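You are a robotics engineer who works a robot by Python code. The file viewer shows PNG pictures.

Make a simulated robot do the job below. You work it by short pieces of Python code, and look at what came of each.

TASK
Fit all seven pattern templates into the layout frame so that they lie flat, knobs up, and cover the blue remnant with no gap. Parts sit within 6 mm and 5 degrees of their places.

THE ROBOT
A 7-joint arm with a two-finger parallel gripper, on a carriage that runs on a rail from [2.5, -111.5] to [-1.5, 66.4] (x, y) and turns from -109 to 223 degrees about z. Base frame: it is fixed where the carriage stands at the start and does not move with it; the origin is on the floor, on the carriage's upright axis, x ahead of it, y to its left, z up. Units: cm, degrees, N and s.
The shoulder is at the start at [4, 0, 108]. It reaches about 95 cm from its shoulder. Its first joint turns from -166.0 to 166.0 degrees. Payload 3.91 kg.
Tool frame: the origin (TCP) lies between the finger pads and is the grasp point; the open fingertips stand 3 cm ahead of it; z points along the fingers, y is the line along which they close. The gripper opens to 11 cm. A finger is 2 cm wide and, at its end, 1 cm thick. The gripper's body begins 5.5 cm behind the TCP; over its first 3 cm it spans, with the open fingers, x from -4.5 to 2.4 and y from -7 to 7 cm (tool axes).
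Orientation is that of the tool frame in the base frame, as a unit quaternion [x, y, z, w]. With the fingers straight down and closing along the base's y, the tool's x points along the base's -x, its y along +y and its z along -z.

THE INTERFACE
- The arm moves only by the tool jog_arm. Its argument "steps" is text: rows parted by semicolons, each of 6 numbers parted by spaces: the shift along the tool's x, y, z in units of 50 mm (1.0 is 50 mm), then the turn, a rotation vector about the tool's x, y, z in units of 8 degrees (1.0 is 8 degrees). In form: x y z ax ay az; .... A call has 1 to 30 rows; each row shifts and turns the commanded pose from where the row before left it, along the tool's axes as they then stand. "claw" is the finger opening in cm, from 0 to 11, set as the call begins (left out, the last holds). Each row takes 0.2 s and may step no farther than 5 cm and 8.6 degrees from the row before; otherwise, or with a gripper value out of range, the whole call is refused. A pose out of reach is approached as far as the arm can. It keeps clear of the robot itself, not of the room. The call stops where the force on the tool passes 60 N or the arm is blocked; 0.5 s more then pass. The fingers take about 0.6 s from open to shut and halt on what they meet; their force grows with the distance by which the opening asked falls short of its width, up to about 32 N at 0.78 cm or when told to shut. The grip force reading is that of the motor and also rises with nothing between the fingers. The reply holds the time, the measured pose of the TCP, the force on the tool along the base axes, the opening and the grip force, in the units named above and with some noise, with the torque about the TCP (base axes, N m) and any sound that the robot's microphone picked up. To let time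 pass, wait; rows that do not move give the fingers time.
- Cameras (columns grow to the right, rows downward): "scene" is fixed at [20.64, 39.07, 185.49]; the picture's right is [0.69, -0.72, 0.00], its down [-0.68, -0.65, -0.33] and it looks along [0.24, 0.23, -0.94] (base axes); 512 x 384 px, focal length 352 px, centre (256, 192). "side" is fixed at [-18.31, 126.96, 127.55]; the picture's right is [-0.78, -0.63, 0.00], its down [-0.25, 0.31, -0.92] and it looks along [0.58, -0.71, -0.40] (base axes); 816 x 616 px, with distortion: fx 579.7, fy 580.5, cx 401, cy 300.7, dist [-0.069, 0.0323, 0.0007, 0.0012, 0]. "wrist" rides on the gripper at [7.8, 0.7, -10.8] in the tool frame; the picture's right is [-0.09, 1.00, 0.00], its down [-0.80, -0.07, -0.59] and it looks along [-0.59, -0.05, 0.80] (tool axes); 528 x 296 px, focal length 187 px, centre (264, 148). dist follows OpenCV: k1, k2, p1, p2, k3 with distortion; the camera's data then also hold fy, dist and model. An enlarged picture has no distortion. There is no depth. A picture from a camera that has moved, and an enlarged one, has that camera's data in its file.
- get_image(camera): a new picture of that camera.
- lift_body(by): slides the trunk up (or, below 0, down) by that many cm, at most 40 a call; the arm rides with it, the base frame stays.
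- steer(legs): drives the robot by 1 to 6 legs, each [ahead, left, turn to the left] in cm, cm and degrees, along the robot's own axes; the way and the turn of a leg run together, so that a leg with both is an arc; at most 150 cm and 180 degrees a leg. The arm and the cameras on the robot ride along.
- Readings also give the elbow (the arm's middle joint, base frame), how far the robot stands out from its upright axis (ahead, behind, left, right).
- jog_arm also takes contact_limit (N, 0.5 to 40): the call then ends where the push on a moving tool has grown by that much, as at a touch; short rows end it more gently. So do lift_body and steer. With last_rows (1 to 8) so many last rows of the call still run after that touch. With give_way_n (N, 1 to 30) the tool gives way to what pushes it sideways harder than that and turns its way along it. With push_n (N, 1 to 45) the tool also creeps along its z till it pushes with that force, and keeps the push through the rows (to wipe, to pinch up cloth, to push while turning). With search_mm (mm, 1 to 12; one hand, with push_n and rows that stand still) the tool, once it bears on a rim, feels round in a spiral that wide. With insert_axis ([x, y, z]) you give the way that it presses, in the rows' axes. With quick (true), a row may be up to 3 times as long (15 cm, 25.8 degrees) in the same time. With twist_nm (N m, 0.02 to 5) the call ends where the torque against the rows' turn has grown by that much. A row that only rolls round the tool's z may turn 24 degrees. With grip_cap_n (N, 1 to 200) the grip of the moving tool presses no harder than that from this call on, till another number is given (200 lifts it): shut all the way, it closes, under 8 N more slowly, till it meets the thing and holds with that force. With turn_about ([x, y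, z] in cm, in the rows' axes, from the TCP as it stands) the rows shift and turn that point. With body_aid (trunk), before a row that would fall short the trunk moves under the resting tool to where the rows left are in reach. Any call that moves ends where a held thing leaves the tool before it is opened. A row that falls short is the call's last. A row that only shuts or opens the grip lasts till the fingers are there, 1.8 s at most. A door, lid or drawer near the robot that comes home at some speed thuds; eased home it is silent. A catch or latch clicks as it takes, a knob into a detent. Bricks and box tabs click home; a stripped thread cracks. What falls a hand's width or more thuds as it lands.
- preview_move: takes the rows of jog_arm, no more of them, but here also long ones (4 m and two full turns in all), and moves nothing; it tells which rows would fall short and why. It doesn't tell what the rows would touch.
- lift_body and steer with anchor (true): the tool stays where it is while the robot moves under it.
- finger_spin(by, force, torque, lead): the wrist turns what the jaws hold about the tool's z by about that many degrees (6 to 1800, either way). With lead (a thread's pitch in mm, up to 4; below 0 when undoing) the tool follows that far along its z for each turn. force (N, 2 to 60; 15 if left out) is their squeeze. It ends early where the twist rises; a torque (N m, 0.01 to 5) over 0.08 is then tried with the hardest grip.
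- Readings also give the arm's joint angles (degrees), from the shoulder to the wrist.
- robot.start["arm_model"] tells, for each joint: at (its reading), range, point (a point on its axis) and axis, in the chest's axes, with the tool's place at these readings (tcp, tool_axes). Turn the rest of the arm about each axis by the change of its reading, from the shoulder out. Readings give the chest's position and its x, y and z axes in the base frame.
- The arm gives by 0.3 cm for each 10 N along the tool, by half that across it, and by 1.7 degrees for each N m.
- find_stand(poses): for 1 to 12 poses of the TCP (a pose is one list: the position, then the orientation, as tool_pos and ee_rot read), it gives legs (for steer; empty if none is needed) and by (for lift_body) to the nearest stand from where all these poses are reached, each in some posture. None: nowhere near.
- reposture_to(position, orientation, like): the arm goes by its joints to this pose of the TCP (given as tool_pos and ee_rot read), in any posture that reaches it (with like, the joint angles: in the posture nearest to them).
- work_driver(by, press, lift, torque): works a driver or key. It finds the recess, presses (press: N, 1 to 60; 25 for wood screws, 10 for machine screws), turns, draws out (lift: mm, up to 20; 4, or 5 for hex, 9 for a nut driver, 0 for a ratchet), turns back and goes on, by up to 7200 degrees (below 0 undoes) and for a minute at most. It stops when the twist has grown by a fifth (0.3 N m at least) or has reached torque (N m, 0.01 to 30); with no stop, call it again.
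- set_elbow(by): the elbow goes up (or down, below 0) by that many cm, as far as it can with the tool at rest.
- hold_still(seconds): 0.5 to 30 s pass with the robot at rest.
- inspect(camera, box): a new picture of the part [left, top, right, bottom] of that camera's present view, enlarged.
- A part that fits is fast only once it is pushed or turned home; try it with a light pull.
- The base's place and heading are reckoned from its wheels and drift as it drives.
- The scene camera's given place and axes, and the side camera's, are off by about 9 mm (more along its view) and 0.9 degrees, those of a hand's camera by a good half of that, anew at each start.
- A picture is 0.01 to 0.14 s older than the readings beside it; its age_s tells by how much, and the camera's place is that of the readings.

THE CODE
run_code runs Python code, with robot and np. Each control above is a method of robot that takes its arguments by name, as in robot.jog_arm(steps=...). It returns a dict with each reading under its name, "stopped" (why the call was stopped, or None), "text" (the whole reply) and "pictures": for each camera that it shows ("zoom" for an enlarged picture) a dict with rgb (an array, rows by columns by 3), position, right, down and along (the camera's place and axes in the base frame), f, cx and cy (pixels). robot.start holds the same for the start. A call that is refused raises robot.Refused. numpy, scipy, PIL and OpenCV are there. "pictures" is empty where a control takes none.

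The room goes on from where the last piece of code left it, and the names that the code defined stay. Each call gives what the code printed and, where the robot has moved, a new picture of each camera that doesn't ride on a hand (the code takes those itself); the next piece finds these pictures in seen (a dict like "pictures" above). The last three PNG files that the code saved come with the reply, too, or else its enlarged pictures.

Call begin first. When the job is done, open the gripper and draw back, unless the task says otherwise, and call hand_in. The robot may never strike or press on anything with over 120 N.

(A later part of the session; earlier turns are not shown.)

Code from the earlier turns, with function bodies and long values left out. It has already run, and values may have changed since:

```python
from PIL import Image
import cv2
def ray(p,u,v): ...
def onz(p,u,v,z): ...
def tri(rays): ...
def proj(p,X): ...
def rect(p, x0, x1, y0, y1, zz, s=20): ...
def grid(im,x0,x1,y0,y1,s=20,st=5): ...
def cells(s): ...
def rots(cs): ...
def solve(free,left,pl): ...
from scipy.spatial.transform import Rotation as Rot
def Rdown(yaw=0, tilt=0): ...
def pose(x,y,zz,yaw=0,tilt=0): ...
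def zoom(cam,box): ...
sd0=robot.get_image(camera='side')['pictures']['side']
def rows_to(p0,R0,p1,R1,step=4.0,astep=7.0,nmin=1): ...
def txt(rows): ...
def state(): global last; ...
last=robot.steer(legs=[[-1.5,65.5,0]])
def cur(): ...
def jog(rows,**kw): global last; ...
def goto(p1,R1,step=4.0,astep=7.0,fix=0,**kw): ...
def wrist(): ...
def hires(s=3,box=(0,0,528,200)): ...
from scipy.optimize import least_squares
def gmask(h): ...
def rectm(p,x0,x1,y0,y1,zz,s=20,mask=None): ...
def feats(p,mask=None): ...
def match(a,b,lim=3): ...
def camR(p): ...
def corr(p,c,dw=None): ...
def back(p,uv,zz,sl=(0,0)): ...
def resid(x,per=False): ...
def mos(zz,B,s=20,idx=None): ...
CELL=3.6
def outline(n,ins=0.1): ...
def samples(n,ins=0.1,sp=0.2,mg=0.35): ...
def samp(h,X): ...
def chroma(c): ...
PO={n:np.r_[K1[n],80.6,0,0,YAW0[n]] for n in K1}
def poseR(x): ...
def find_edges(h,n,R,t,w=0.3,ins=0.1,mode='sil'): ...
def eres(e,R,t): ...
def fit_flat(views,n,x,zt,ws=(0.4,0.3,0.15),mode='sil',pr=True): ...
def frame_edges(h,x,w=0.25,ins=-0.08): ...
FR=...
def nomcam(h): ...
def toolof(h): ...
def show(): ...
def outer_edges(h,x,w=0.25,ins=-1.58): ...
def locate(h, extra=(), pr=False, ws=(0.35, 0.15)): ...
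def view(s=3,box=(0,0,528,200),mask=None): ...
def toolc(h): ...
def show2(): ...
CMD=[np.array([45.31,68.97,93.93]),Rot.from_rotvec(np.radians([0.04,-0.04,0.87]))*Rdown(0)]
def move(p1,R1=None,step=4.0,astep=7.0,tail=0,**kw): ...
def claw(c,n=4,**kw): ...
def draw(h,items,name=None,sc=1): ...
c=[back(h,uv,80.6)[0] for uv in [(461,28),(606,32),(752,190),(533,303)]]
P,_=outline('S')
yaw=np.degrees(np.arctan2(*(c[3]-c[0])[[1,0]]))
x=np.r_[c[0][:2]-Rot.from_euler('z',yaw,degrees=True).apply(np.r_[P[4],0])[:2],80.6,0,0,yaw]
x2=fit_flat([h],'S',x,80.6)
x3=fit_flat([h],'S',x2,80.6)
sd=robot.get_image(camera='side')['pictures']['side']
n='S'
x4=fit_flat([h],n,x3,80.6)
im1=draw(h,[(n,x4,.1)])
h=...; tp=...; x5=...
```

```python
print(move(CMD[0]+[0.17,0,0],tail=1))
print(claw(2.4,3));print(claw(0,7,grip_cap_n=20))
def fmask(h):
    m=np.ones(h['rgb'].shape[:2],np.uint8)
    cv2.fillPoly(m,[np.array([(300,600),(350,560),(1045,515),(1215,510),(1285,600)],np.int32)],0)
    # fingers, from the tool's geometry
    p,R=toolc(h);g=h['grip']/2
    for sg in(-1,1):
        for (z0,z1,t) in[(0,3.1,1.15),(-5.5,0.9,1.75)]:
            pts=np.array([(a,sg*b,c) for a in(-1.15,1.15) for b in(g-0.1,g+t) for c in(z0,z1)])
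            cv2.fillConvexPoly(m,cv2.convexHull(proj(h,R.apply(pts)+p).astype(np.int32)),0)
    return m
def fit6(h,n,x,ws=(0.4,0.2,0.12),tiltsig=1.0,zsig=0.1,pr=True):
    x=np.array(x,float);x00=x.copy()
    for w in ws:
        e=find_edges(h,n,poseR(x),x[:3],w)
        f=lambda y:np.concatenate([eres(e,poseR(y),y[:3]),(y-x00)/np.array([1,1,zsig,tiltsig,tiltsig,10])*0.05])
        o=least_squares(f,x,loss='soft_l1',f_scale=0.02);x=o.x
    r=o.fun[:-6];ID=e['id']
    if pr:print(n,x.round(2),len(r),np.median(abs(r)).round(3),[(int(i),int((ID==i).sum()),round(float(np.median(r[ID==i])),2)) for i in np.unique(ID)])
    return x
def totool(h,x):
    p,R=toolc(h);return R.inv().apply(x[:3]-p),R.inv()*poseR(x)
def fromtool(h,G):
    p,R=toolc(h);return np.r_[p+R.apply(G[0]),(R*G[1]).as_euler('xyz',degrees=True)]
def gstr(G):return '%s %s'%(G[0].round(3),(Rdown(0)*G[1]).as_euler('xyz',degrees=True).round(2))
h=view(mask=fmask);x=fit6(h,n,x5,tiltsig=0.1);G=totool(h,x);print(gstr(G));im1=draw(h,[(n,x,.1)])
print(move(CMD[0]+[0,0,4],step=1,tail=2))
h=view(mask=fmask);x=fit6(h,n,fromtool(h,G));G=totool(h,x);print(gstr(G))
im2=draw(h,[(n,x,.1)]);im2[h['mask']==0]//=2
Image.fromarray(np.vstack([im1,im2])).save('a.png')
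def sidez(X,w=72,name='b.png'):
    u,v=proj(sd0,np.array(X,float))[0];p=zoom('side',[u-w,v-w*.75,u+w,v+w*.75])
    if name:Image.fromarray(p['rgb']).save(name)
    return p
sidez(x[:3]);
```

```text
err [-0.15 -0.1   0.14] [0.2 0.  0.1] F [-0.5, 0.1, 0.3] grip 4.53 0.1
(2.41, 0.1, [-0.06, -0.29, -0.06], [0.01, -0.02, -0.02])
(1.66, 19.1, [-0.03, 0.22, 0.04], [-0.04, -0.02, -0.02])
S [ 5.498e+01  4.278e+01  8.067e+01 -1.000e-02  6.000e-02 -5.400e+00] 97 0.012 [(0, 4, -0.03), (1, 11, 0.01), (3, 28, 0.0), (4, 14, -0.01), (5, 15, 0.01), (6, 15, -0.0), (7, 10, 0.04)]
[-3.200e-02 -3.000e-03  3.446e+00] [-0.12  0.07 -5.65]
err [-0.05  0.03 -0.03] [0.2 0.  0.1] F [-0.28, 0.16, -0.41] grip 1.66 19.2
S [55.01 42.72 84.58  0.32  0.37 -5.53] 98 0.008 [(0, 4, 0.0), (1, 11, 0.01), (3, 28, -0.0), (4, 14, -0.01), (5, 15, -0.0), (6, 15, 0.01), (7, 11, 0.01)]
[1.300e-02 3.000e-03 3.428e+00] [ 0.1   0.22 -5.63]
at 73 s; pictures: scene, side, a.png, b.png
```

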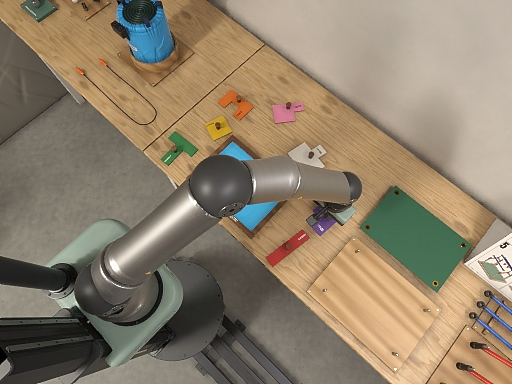

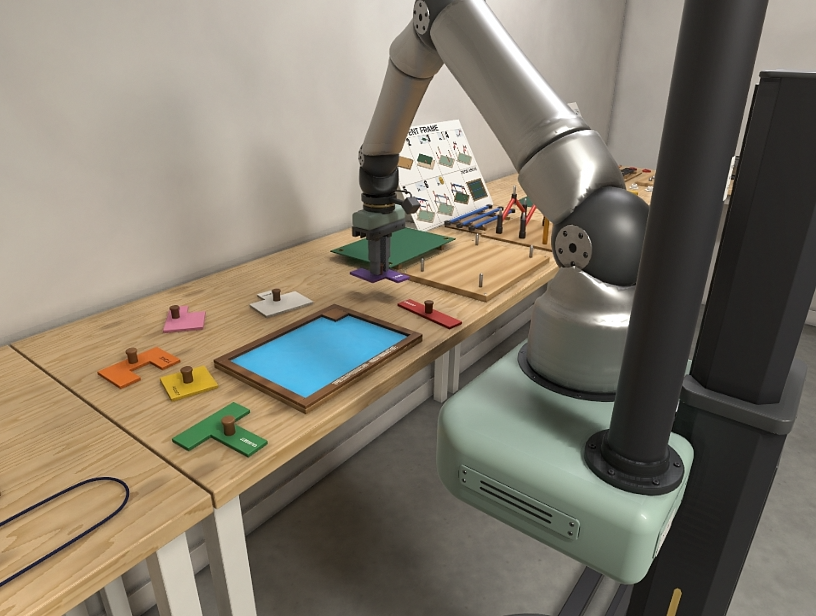

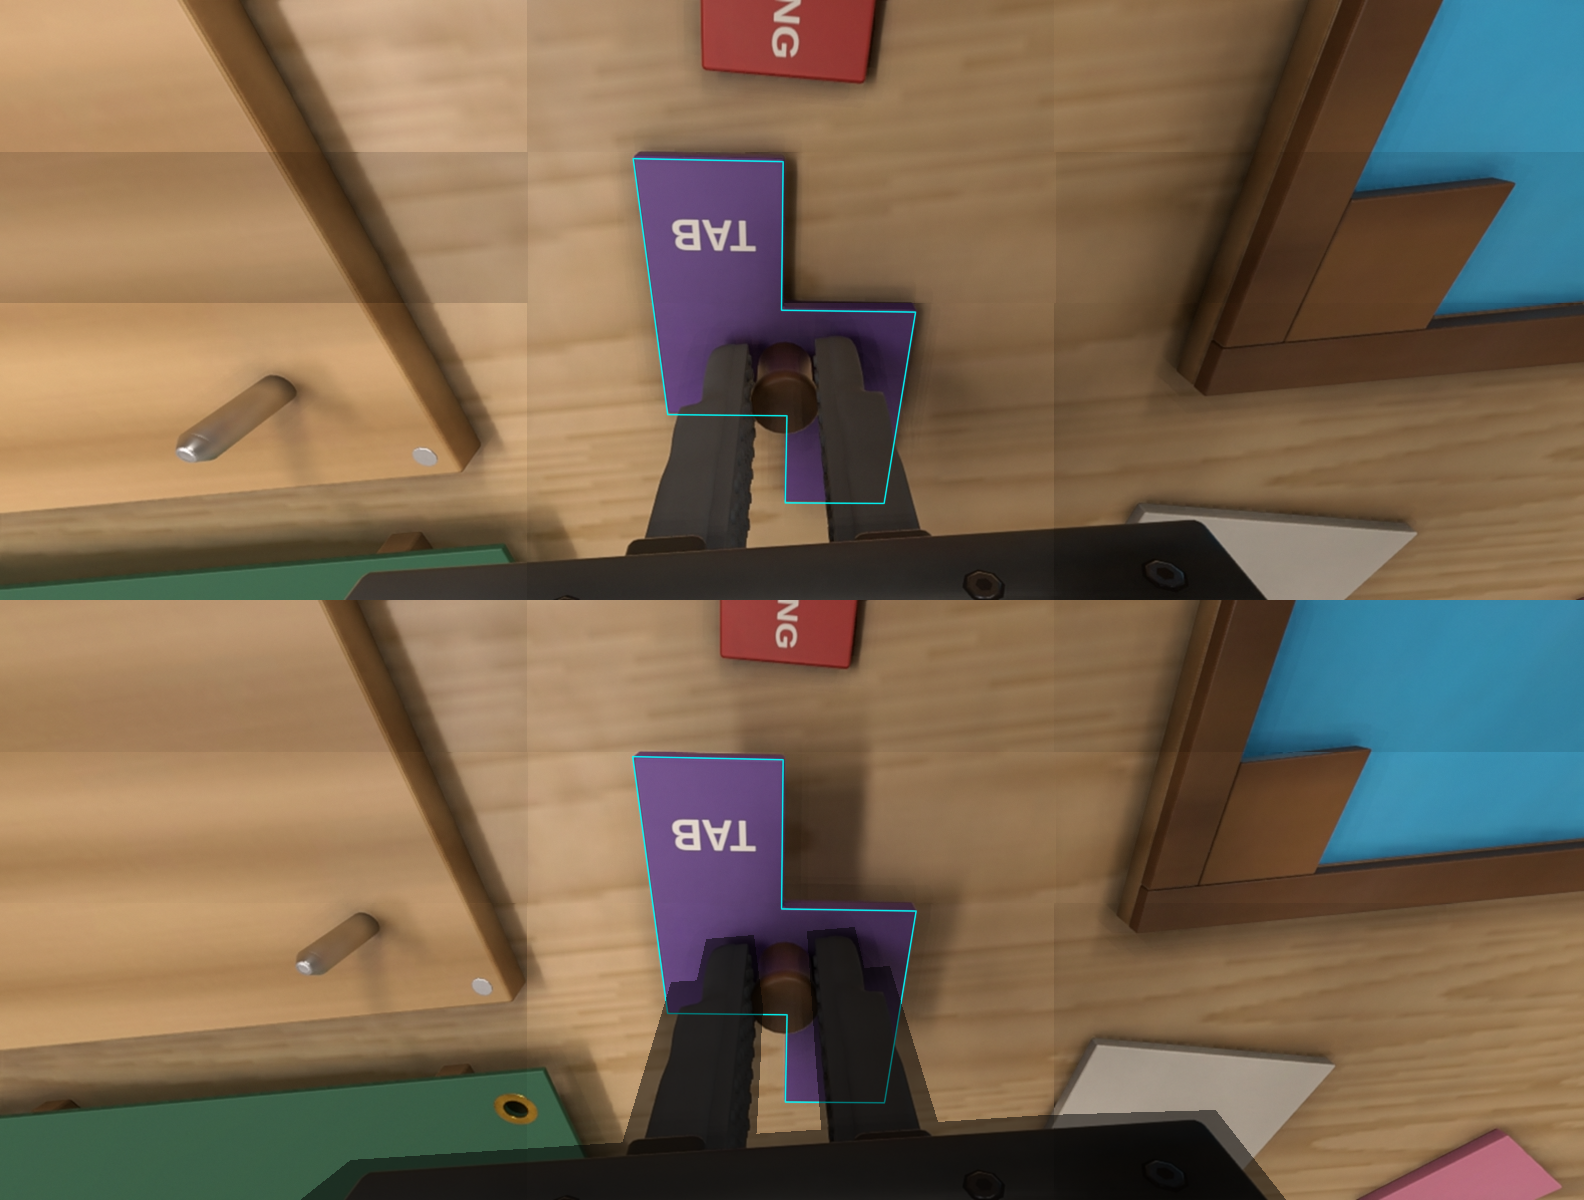

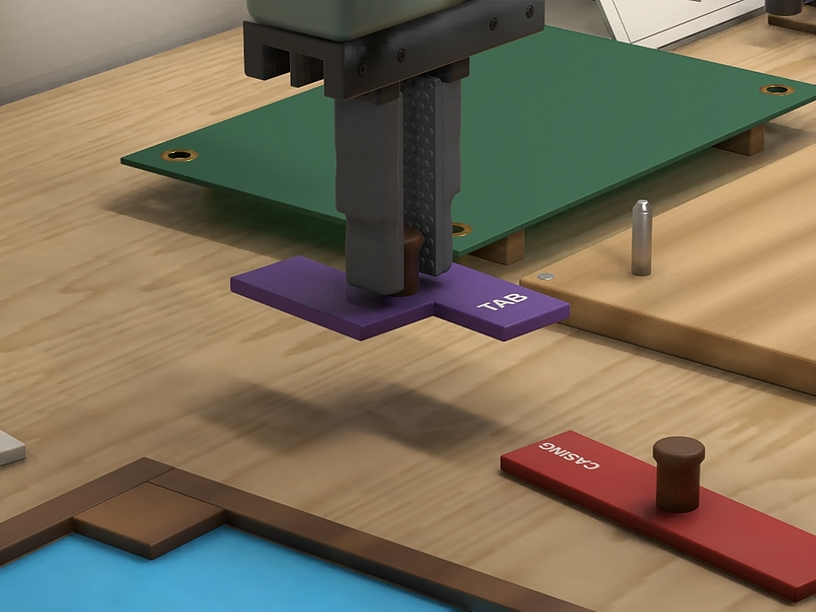

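```python
np.set_printoptions(suppress=True,linewidth=160)
TG=dict(S=(1.5,6,0),W=(3.5,5.5,0),T=(1.5,3.5,-90),U=(3.5,3.5,-90),I=(.5,2,90),O=(2,1,0),P=(3.5,1.5,0))
def target(n,zz,off=(0,0)):
    r,c,yw=TG[n];v=poseR(FR).apply([-(r-2.5)*CELL+off[0],-(c-3.5)*CELL+off[1],0])+FR[:3]
    return np.r_[v[:2],zz,0,0,FR[5]+yw]
def tool_for(x,G):
    R=poseR(x)*G[1].inv();return x[:3]-R.apply(G[0]),R
PL={}
def ferr(n,x,off=(0,0)):
    t=target(n,x[2],off);d=poseR(FR).inv().apply(x[:3]-t[:3]);return np.r_[d[:2],x[2],x[3:5],(x[5]-t[5]+180)%360-180]
def look(n,name='a.png',off=(0,0),pr=True,tiltsig=0.5):
    global G,h,xp
    h=view(mask=fmask)
    # blank the held part for the frame's edges
    xp=fromtool(h,G);P,_=outline(n,-0.08);m0=h['mask'].copy()
    for dz in(0,-.3,-.6):
        cv2.fillPoly(h['mask'],[proj(h,poseR(xp).apply(np.c_[P,np.full(len(P),dz)])+xp[:3]).astype(np.int32)],0)
    h=locate(h,pr=pr);h['mask']=m0
    xp=fit6(h,n,fromtool(h,G),ws=(0.2,0.12),tiltsig=tiltsig,zsig=0.05,pr=pr);G=totool(h,xp)
    e=ferr(n,xp,off);print('G',gstr(G),'| err',e.round(2))
    draw(h,[(n,xp,.1),('F',FR,-.07)]+[(m,x,.1) for m,x in PL.items()],name);return e
p,R=tool_for(target(n,85),G)
print(move([CMD[0][0],CMD[0][1],89],step=2));print(move([p[0],p[1],89],R,step=2.5,astep=5))
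p,R=tool_for(target(n,82.6),G);print(move(p,R,step=1,tail=2))
e=look(n);sidez(xp[:3]);
```

```text
err [-0.01 -0.14 -0.08] [0.2 0.  0.1] F [-0.6, 0.7, -0.2] grip 1.66 18.7
err [ 0.1   0.19 -0.16] [-0.1  0.1 -0.1] F [0.1, 0.3, -1.4] grip 1.66 18.6
err [-0.    0.01 -0.14] [-0.1  0.1 -0.1] F [-0.22, -0.4, -0.6] grip 1.66 18.3
loc [ 0.07 -0.03  0.02  0.01  0.02  0.08] [[54, 0, 0, 9, 0, 27], [21, 32, 0, 12]] 0.011
S [49.35 59.54 82.41 -0.5  -0.15  1.02] 96 0.021 [(0, 4, 0.01), (1, 11, 0.09), (3, 28, -0.0), (4, 14, -0.04), (5, 15, -0.01), (6, 14, 0.03), (7, 10, 0.04)]
G [-0.024 -0.014  3.46 ] [-0.28  0.05 -5.81] | err [ 0.01 -0.03 82.41 -0.5  -0.15 -0.37]
at 76 s; pictures: scene, side, a.png, b.png
```

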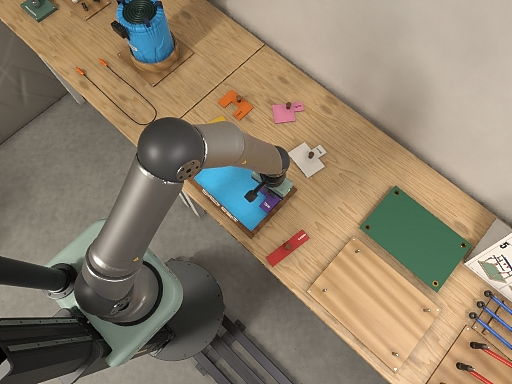

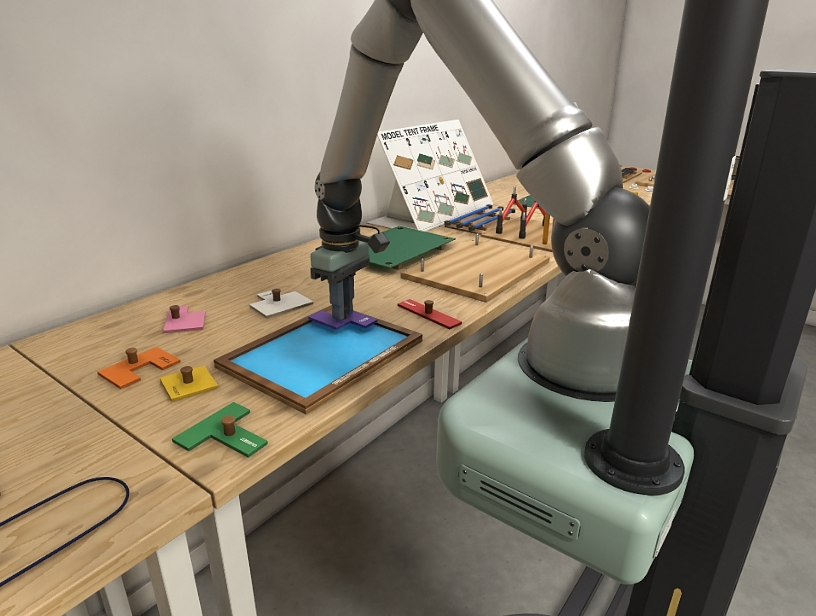

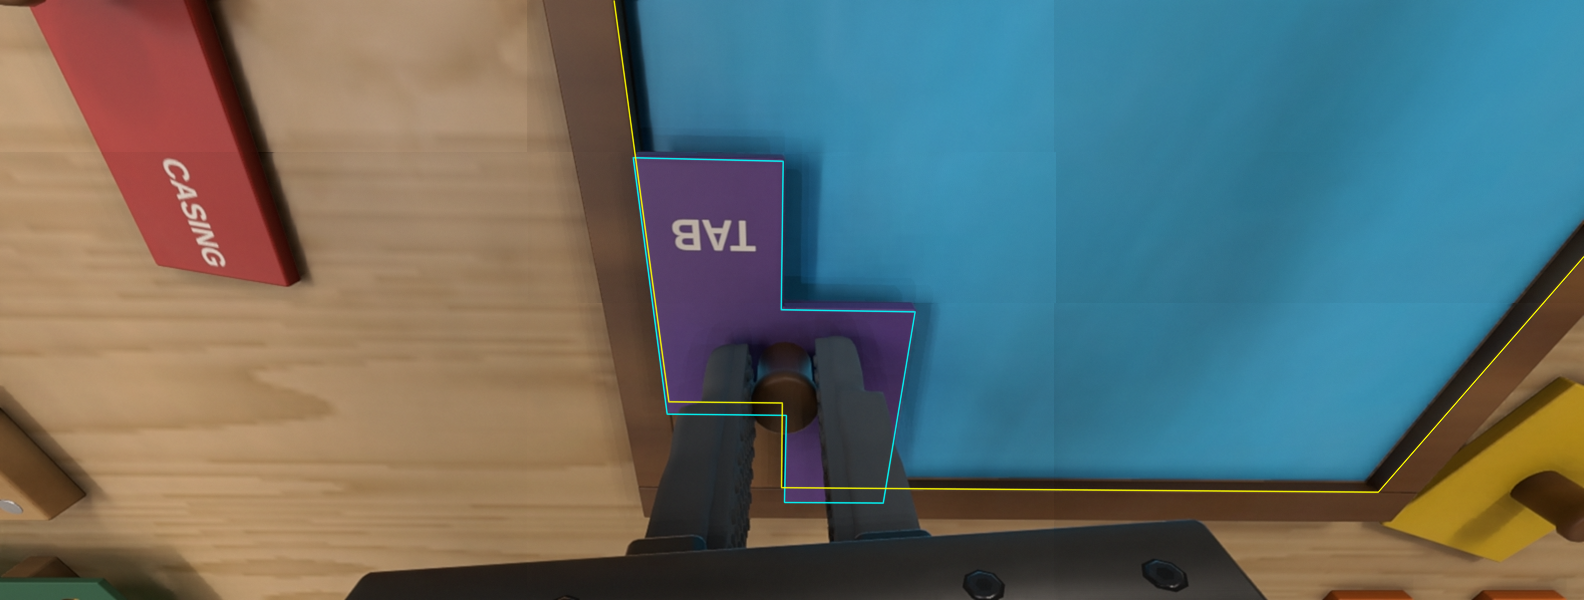

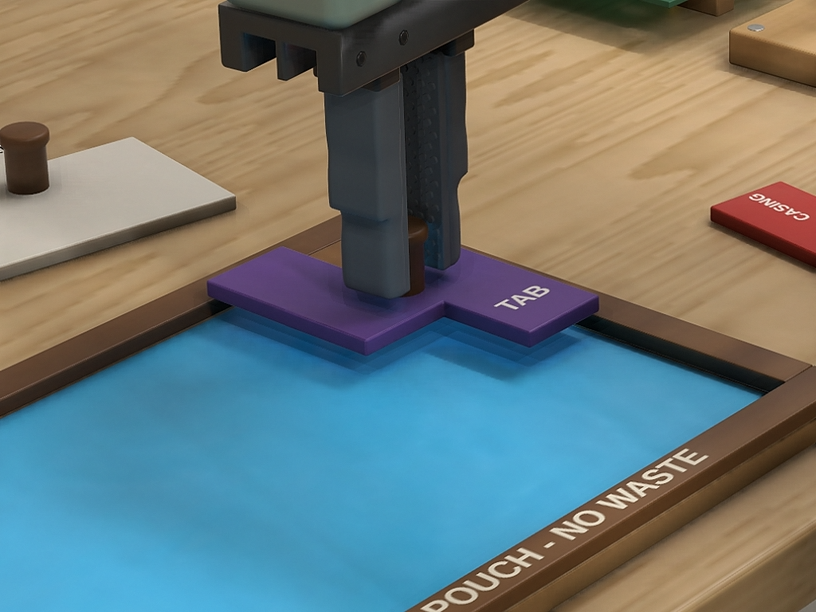

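```python
def corrected(e,dz):
    d=poseR(FR).apply([-e[0],-e[1],0])
    return CMD[0]+d+[0,0,dz],Rot.from_euler('z',-e[5],degrees=True)*CMD[1]
e[5]=-0.2
p,R=corrected(e,-0.7);print(move(p,R,step=0.35,tail=2,contact_limit=3))
e=look(n,pr=False)
print(move(CMD[0]+[0,0,-0.45],step=0.15,tail=2,contact_limit=3))
e=look(n);sidez(xp[:3]);
```

```text
err [-0.11 -0.04  0.05] [-0.   0.1  0.2] F [0.08, 0.19, -0.25] grip 1.66 18.2
G [-0.033  0.026  3.45 ] [-0.49  0.06 -5.11] | err [-0.01  0.09 81.85 -0.74 -0.    0.82]
err [-0.02  0.09  0.04] [-0.   0.1  0.2] F [-0.04, -0.31, -0.29] grip 1.66 18.8
loc [ 0.09  0.13  0.01 -0.12 -0.01  0.06] [[34, 0, 0, 9, 0, 24], [14, 33, 0, 9]] 0.01
S [49.33 59.62 81.51 -0.91 -0.05  1.61] 97 0.018 [(0, 4, 0.0), (1, 11, 0.05), (3, 28, -0.0), (4, 14, -0.03), (5, 15, -0.01), (6, 15, 0.02), (7, 10, 0.05)]
G [-0.042 -0.007  3.474] [-0.68  0.05 -5.71] | err [-0.01  0.05 81.51 -0.91 -0.05  0.23]
at 79 s; pictures: scene, side, a.png, b.png
```

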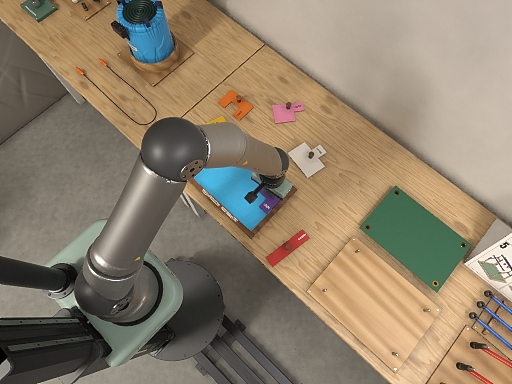

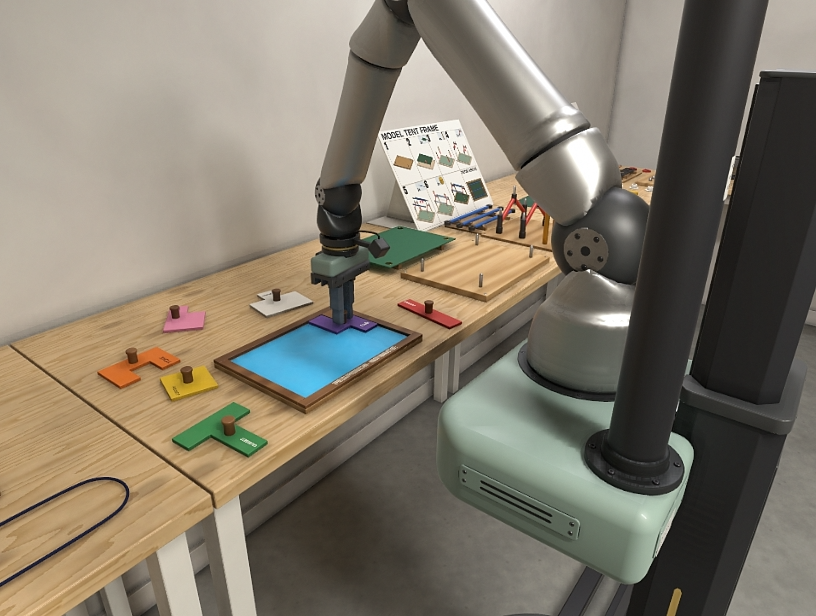

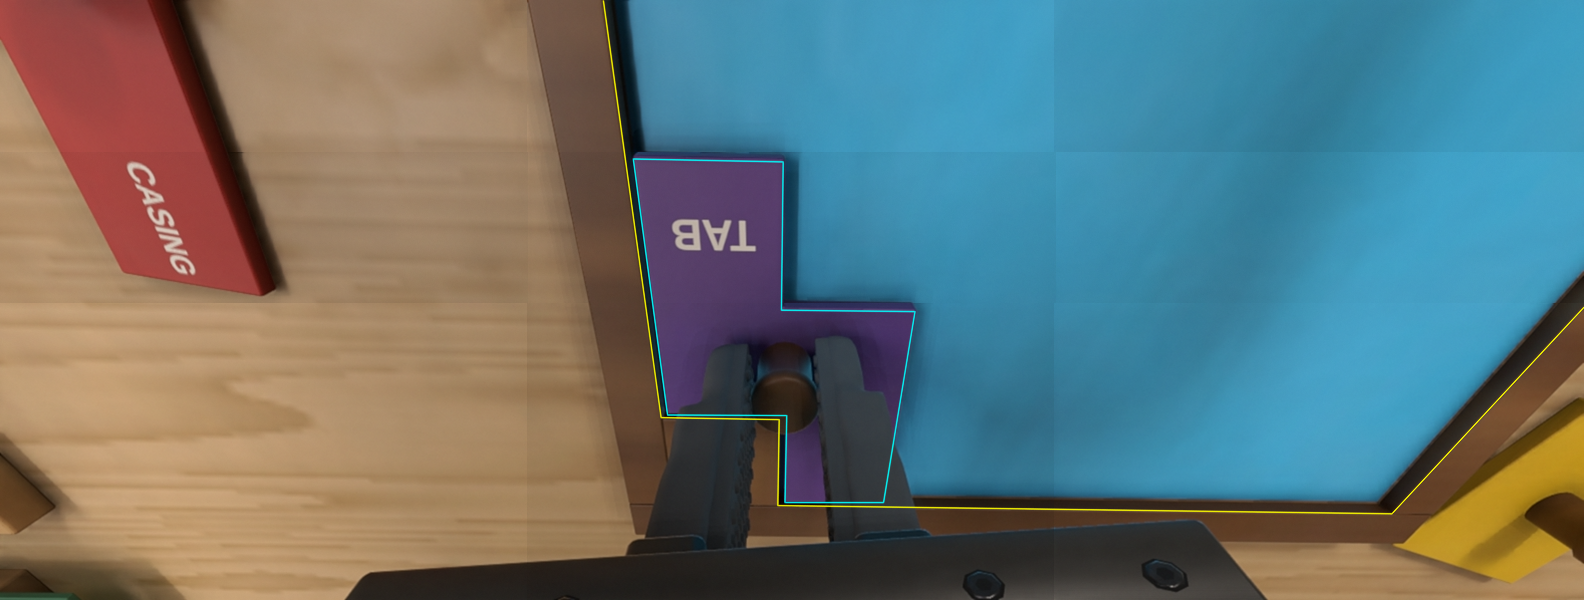

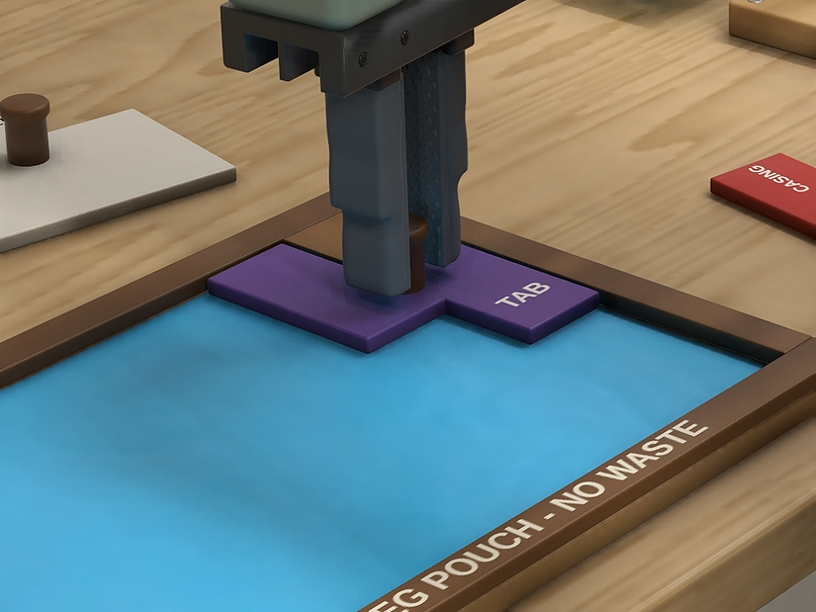

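```python
p,R=corrected(np.array([-0.02,0.07,0,0,0,0.1]),-0.15);print(move(p,R,step=0.2,tail=2,contact_limit=3))
for i in range(4):
    if last['stopped'] or last['mean force'][2]>1.0:break
    print(move(CMD[0]+[0,0,-0.1],tail=3,contact_limit=3))
e=look(n,name=None);print(CMD[0])
```

```text
STOPPED stopped in row 2: the force on the tool changed by as much as was asked; the commanded pose now lies on the row's line, as far along as the tool got
err [-0.04  0.16  0.18] [-0.   0.1  0.3] F [-0.3, -0.2, -0.3] grip 1.66 18.9
loc [ 0.09  0.13  0.01 -0.13 -0.02  0.05] [[34, 0, 0, 9, 0, 24], [14, 33, 0, 9]] 0.008
S [49.33 59.63 81.51 -1.03 -0.08  1.68] 95 0.011 [(0, 4, 0.0), (1, 9, 0.06), (3, 28, -0.0), (4, 14, -0.02), (5, 15, -0.01), (6, 15, 0.02), (7, 10, 0.05)]
G [-0.043 -0.002  3.478] [-0.8   0.03 -5.63] | err [-0.01  0.06 81.51 -1.03 -0.08  0.29]
[49.31 59.69 84.91]
at 80 s; pictures: scene, side, 557_zoom.png, 558_zoom.png, 559_zoom.png
```

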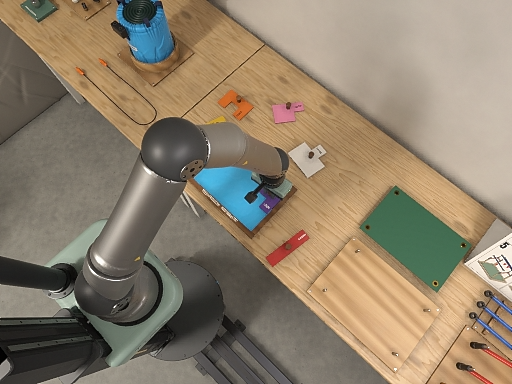

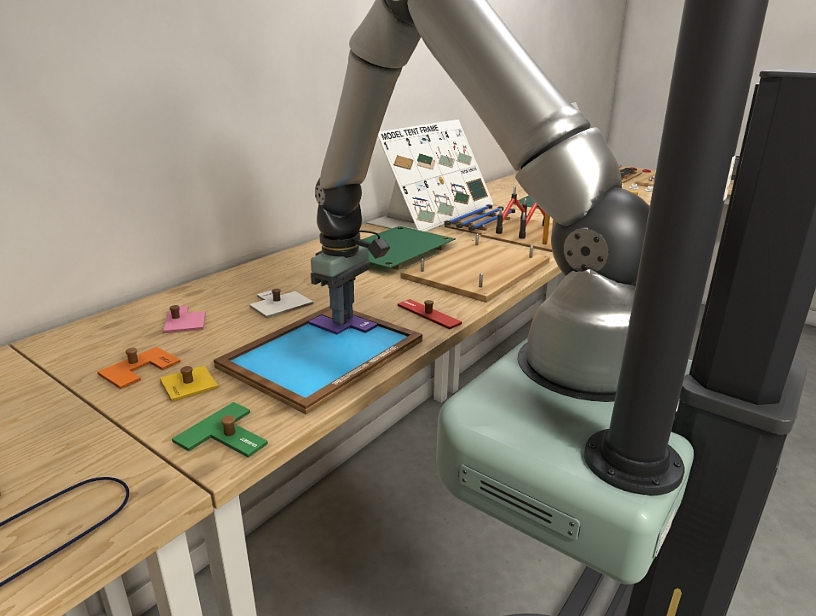

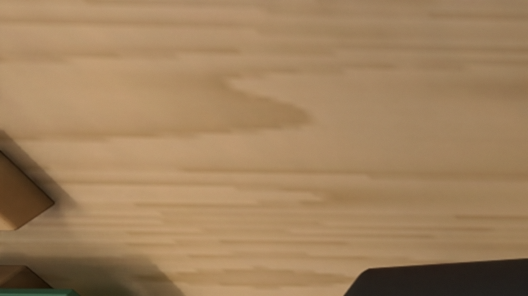

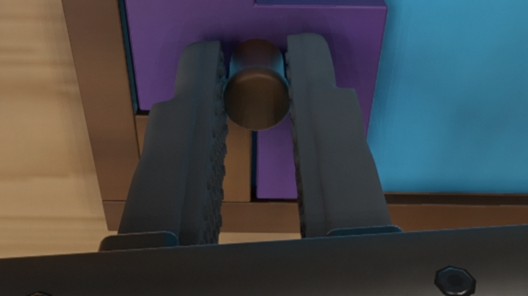

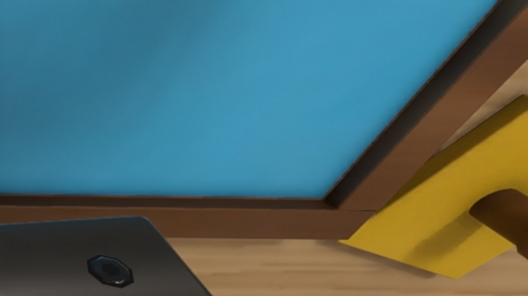

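```python
CMD[0]=toolc(h)[0];CMD[1]=toolc(h)[1]
ZP=81.49
print(claw(2.2,3));print(claw(3.6,3))
print(move(CMD[0]+[0,0,4.5],step=1.5,tail=1))
def survey(names,name='a.png'):
    global h
    h=locate(view(mask=fmask),pr=True)
    for m in names:
        x=PL.get(m,target(m,ZP));PL[m]=fit_flat([h],m,x,ZP,ws=(0.25,0.12),mode='top');print('   ',m,'off',ferr(m,PL[m])[[0,1,5]].round(2))
    return draw(h,[('F',FR,-.07)]+[(m,x,.1) for m,x in PL.items()],name)
im1=survey('S',None)
n='W';x=PO[n]
print(move(CMD[0]+[0,0,1],step=2))
print(move([x[0],x[1],90],Rdown(-5),claw=4.5))
print(move([x[0],x[1],87],step=2,tail=1))
h=view(mask=fmask);x2=fit_flat([h],n,x,80.6);print(toolc(h)[0])
Image.fromarray(np.vstack([im1,draw(h,[(n,x2,.1)])])).save('a.png')
```

```text
(2.17, 0.0, [0.1, 0.19, 0.07], [0.0, -0.01, 0.0])
(3.59, 0.0, [0.2, -0.25, -0.08], [-0.05, 0.02, -0.01])
err [-0.08  0.01 -0.01] [ 0.1 -0.   0.1] F [-0.6, 0.0, 0.0] grip 3.59 0.0
loc [ 0.04 -0.06  0.03  0.05 -0.03  0.04] [[55, 10, 7, 32, 0, 44], [49, 29, 0, 26]] 0.01
S [49.275 59.605 81.49   0.     0.     1.531] 121 0.009 [(0, 11, 0.04), (1, 15, 0.01), (2, 8, 0.03), (3, 32, 0.0), (4, 14, 0.04), (5, 15, 0.0), (6, 15, 0.03), (7, 11, 0.05)]
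    S off [-0.07  0.04  0.15]
err [-0.14 -0.05 -0.14] [ 0.1 -0.   0.1] F [0.1, -0.4, -0.4] grip 3.59 0.1
err [-0.02  0.02 -0.31] [0.  0.  0.2] F [-0.8, 0.3, -0.4] grip 4.46 0.0
err [-0.07  0.07  0.04] [0.  0.  0.2] F [0.2, 0.6, 0.1] grip 4.46 0.1
W [ 68.114  59.303  80.6     0.      0.    -10.68 ] 165 0.01 [(0, 14, -0.02), (1, 15, 0.03), (2, 4, -0.01), (3, 32, -0.01), (4, 50, 0.0), (5, 32, -0.0), (6, 3, 0.01), (7, 15, 0.01)]
[68.17447843 59.29222796 86.93375787]
at 86 s; pictures: scene, side, a.png
```

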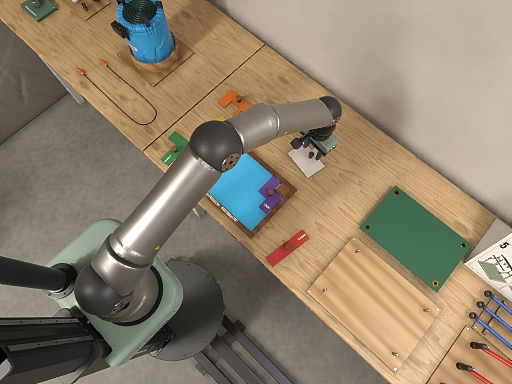

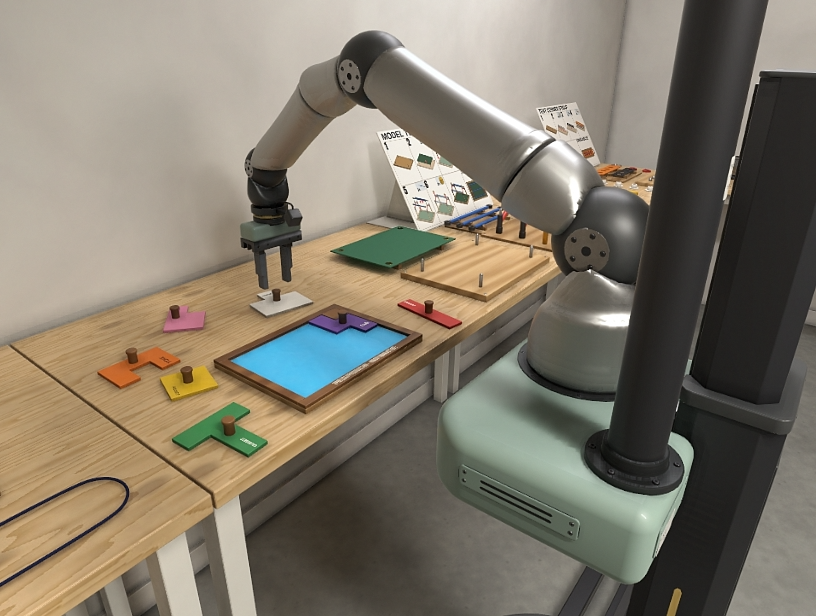

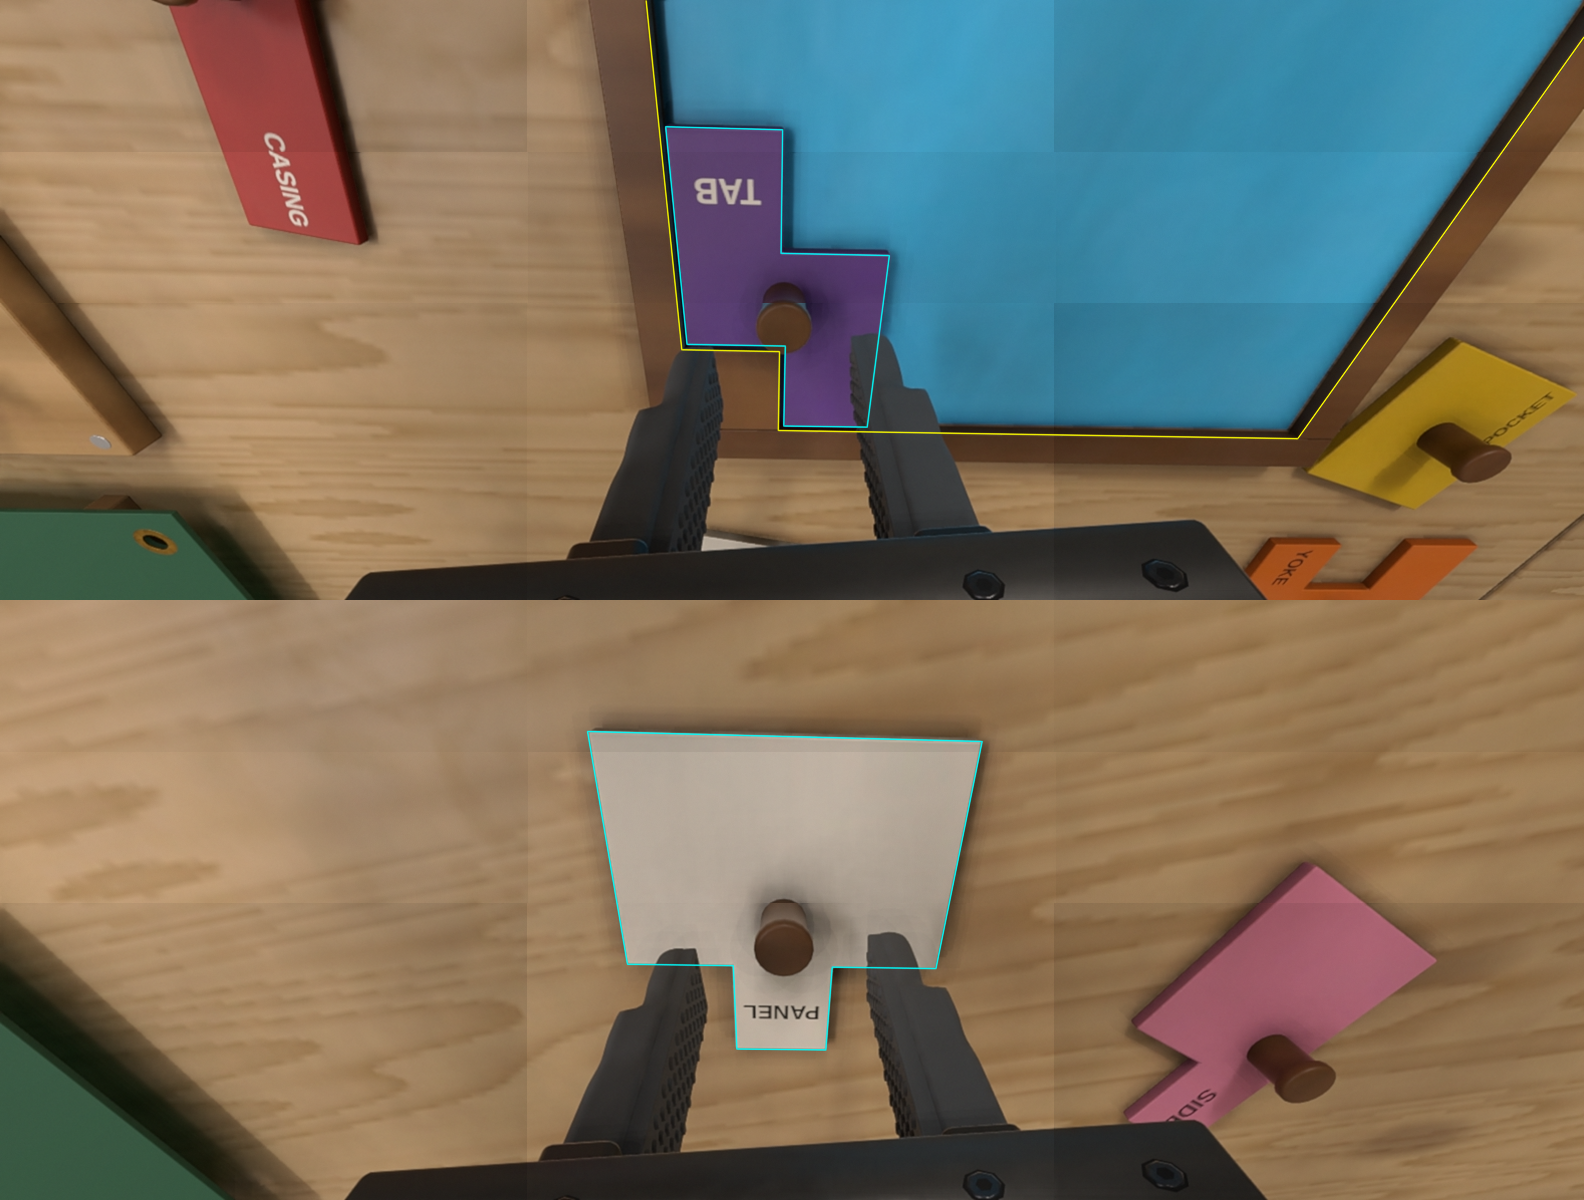

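```python
def grasp(n,x,force=25,lift=4.5,tiltsig=1.5):
    global G,h
    d=np.r_[x[:2],0]-toolc(h)[0];d[2]=0
    print(move(np.r_[CMD[0][:2]+0.6*d[:2],84.05],step=1,tail=1,contact_limit=6))
    if last['stopped']:return False
    h=view(mask=fmask);x1=fit6(h,n,x,tiltsig=0.1,zsig=0.1);G=totool(h,x1);print('before',gstr(G))
    if np.linalg.norm(G[0][:2])>0.35 or np.linalg.norm(x1[:2]-x[:2])>0.5:
        draw(h,[(n,x1,.1)],'a.png');return False
    if np.linalg.norm(G[0][:2])>0.15:
        move(CMD[0]+CMD[1].apply([G[0][0],G[0][1],0]),tail=1)
    claw(2.4,3);print(claw(0,7,grip_cap_n=force))
    h=view(mask=fmask);x1=fit6(h,n,x1,tiltsig=0.1);G=totool(h,x1);print('shut',gstr(G));im1=draw(h,[(n,x1,.1)])
    print(move(CMD[0]+[0,0,lift],step=1,tail=2))
    h=view(mask=fmask);x1=fit6(h,n,fromtool(h,G),tiltsig=tiltsig);G=totool(h,x1);print('lifted',gstr(G))
    Image.fromarray(np.vstack([im1,draw(h,[(n,x1,.1)])])).save('a.png');sidez(x1[:3]);return True
grasp('W',x2)
```

```text
err [-0.09 -0.06 -0.19] [0.  0.  0.2] F [0.1, 0.9, -0.6] grip 4.46 0.0
W [ 67.98  59.18  80.52   0.     0.01 -10.69] 153 0.009 [(0, 14, -0.01), (1, 15, 0.03), (2, 1, 0.0), (3, 29, -0.0), (4, 50, 0.01), (5, 27, -0.0), (6, 2, 0.03), (7, 15, 0.01)]
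before [-0.098 -0.001  3.262] [-0.06 -0.06 -5.8 ]
(1.65, 23.1, [-0.02, -0.06, -0.09], [0.03, 0.0, -0.03])
W [ 67.99  59.19  80.51   0.02   0.04 -10.53] 136 0.011 [(0, 10, -0.01), (2, 6, -0.02), (3, 32, 0.0), (4, 50, 0.01), (5, 32, -0.0), (6, 6, 0.01)]
shut [-0.114  0.006  3.279] [-0.04 -0.02 -5.65]
err [-0.01 -0.11 -0.07] [0.  0.  0.2] F [-0.04, -0.4, -0.56] grip 1.65 23.2
W [ 68.08  59.19  85.14  -0.03  -0.15 -10.63] 136 0.003 [(0, 10, 0.0), (2, 6, 0.0), (3, 32, -0.0), (4, 50, 0.0), (5, 32, 0.0), (6, 6, 0.01)]
lifted [-0.093  0.     3.28 ] [-0.15 -0.19 -5.85]
at 93 s; pictures: scene, side, a.png, b.png
```

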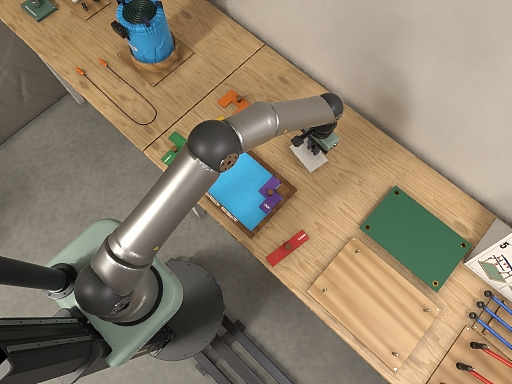

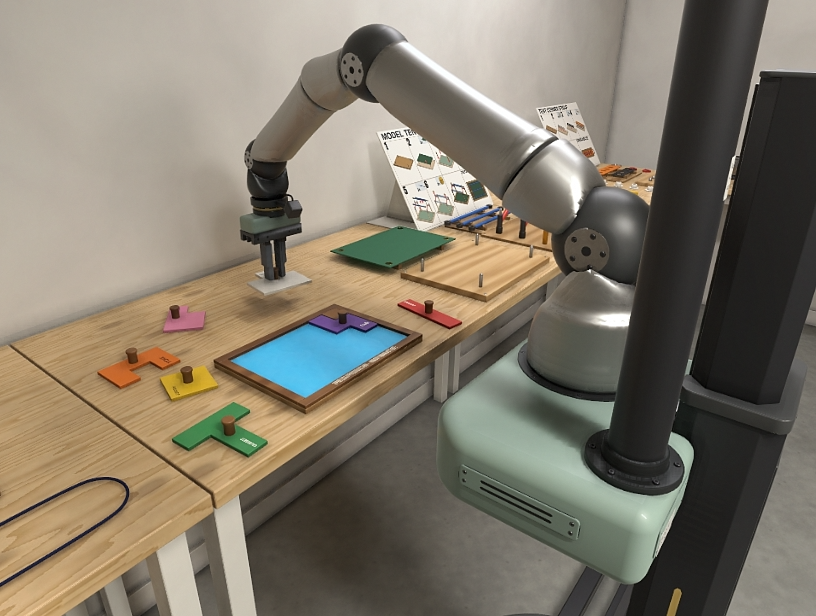

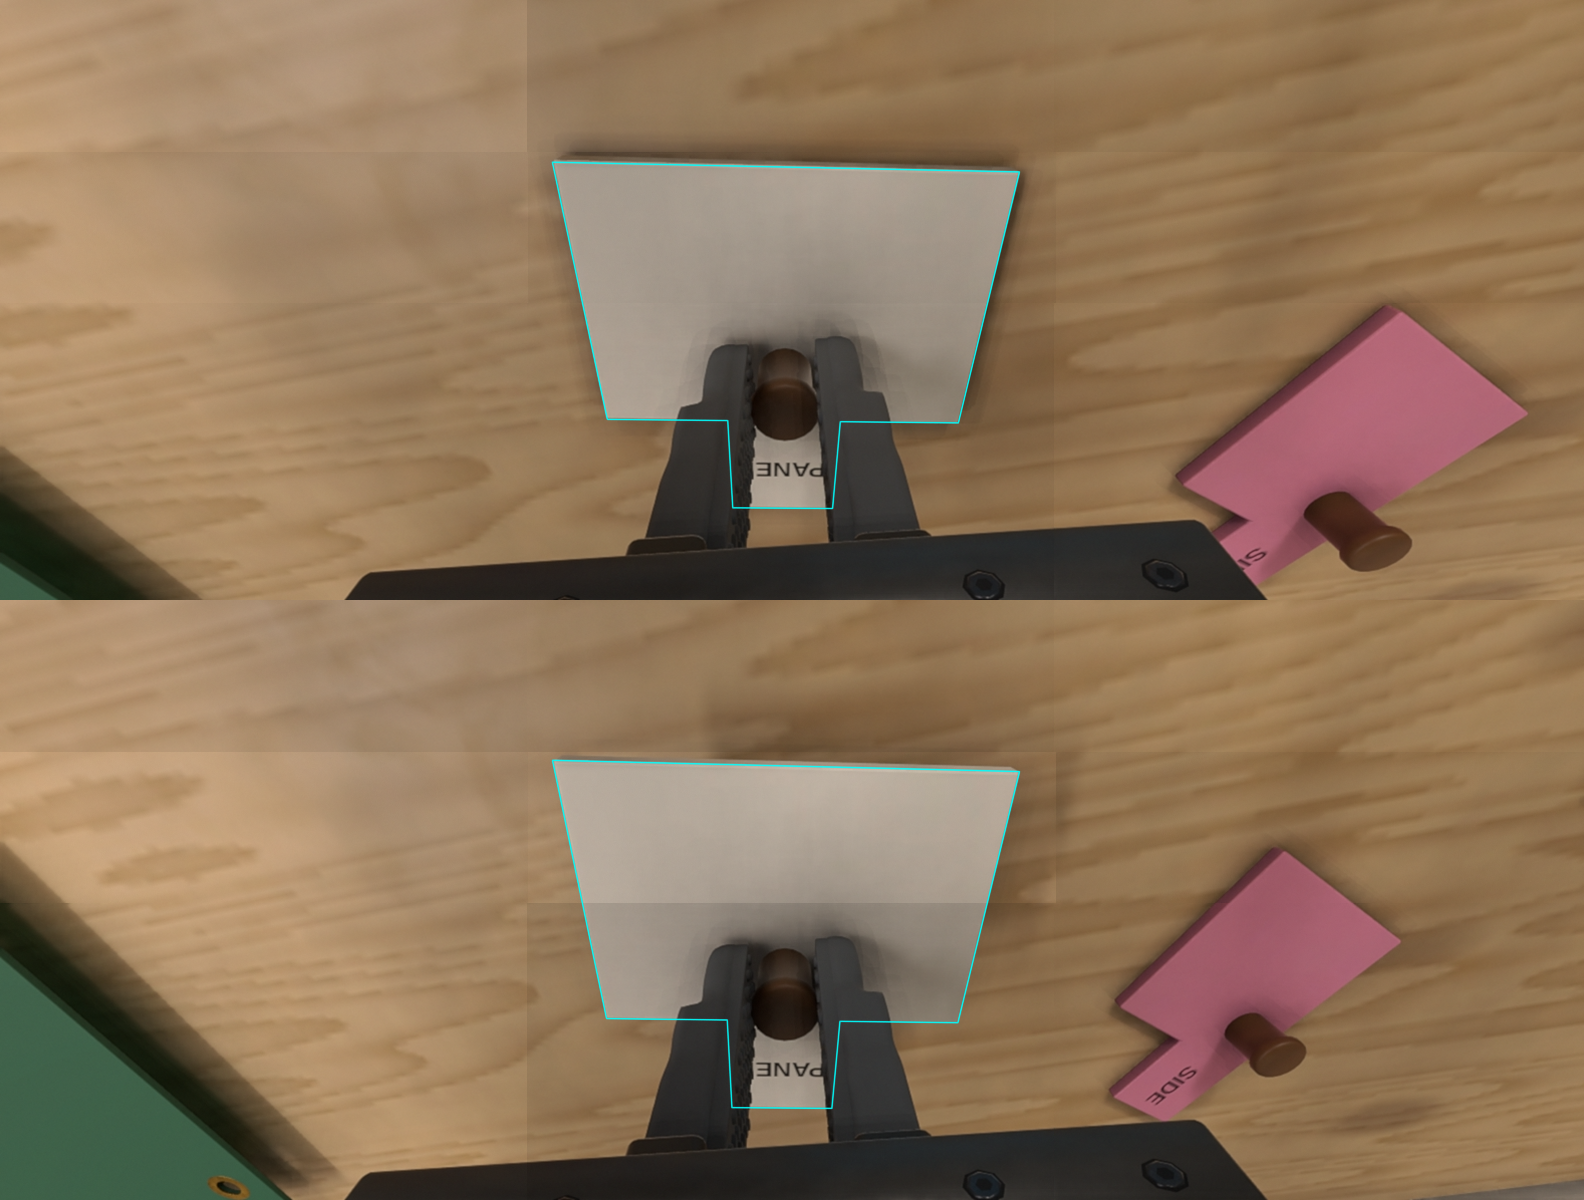

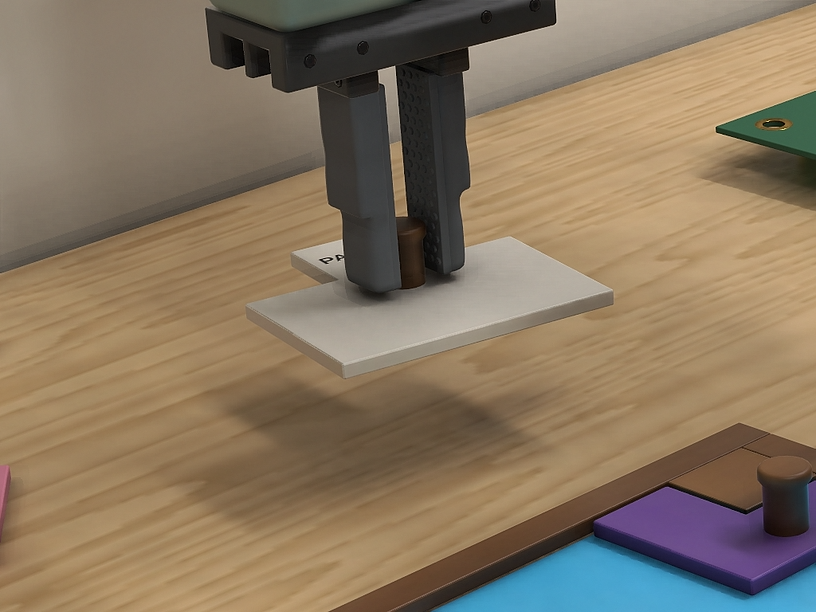

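```python
def look(n,name='a.png',off=(0,0),pr=True):
    global h,xp,xq
    h=view(mask=fmask)
    xp=fromtool(h,G);P,_=outline(n,-0.08);m0=h['mask'].copy()
    for dz in(0,-.3,-.6):
        cv2.fillPoly(h['mask'],[proj(h,poseR(xp).apply(np.c_[P,np.full(len(P),dz)])+xp[:3]).astype(np.int32)],0)
    h=locate(h,pr=pr);h['mask']=m0
    xp=fromtool(h,G)
    xq=fit6(h,n,xp,ws=(0.25,0.12),tiltsig=0.4,zsig=0.04,pr=pr)
    e=ferr(n,xp,off);print('err',e.round(2),'refit',ferr(n,xq,off).round(2),'tool-cmd',(toolc(h)[0]-CMD[0]).round(2))
    draw(h,[(n,xp,.1),('F',FR,-.07)]+[(m,x,.1) for m,x in PL.items()],name);return e
def carry(n,off=(0,0),via=()):
    p,R=tool_for(target(n,86.5,off),G)
    print(move([CMD[0][0],CMD[0][1],p[2]],step=2))
    for v in via:print(move(v,step=2.5))
    print(move(p,R,step=2.5,astep=5))
    p,R=tool_for(target(n,82.65,off),G);print(move(p,R,step=1,tail=2,contact_limit=4))
    e=look(n,off=off);sidez(xp[:3]);return e
off=(-0.04,-0.03)
e=carry('W',off)
```

```text
err [-0.01 -0.05 -0.08] [0.  0.  0.2] F [0.7, -0.4, -0.4] grip 1.65 23.0
err [-0.16 -0.11 -0.07] [-0.   0.   0.1] F [-0.6, 0.7, -0.9] grip 1.65 23.4
err [-0.01  0.05 -0.1 ] [-0.  0. -0.] F [0.19, -0.22, -0.4] grip 1.65 23.0
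loc [-0.01 -0.03  0.11 -0.17  0.08 -0.  ] [[0, 0, 0, 11, 46, 49], [0, 38, 0, 34]] 0.009
W [41.84 61.29 82.78 -2.92 -1.28  0.91] 91 0.017 [(0, 11, 0.01), (2, 6, 0.03), (3, 32, -0.01), (4, 10, 0.04), (5, 32, -0.0)]
err [-0.01  0.04 82.67 -0.16  0.16 -0.07] refit [-0.22  0.13 82.78 -2.92 -1.28 -0.47] tool-cmd [-0.    0.05  0.02]
at 98 s; pictures: scene, side, a.png, b.png
```

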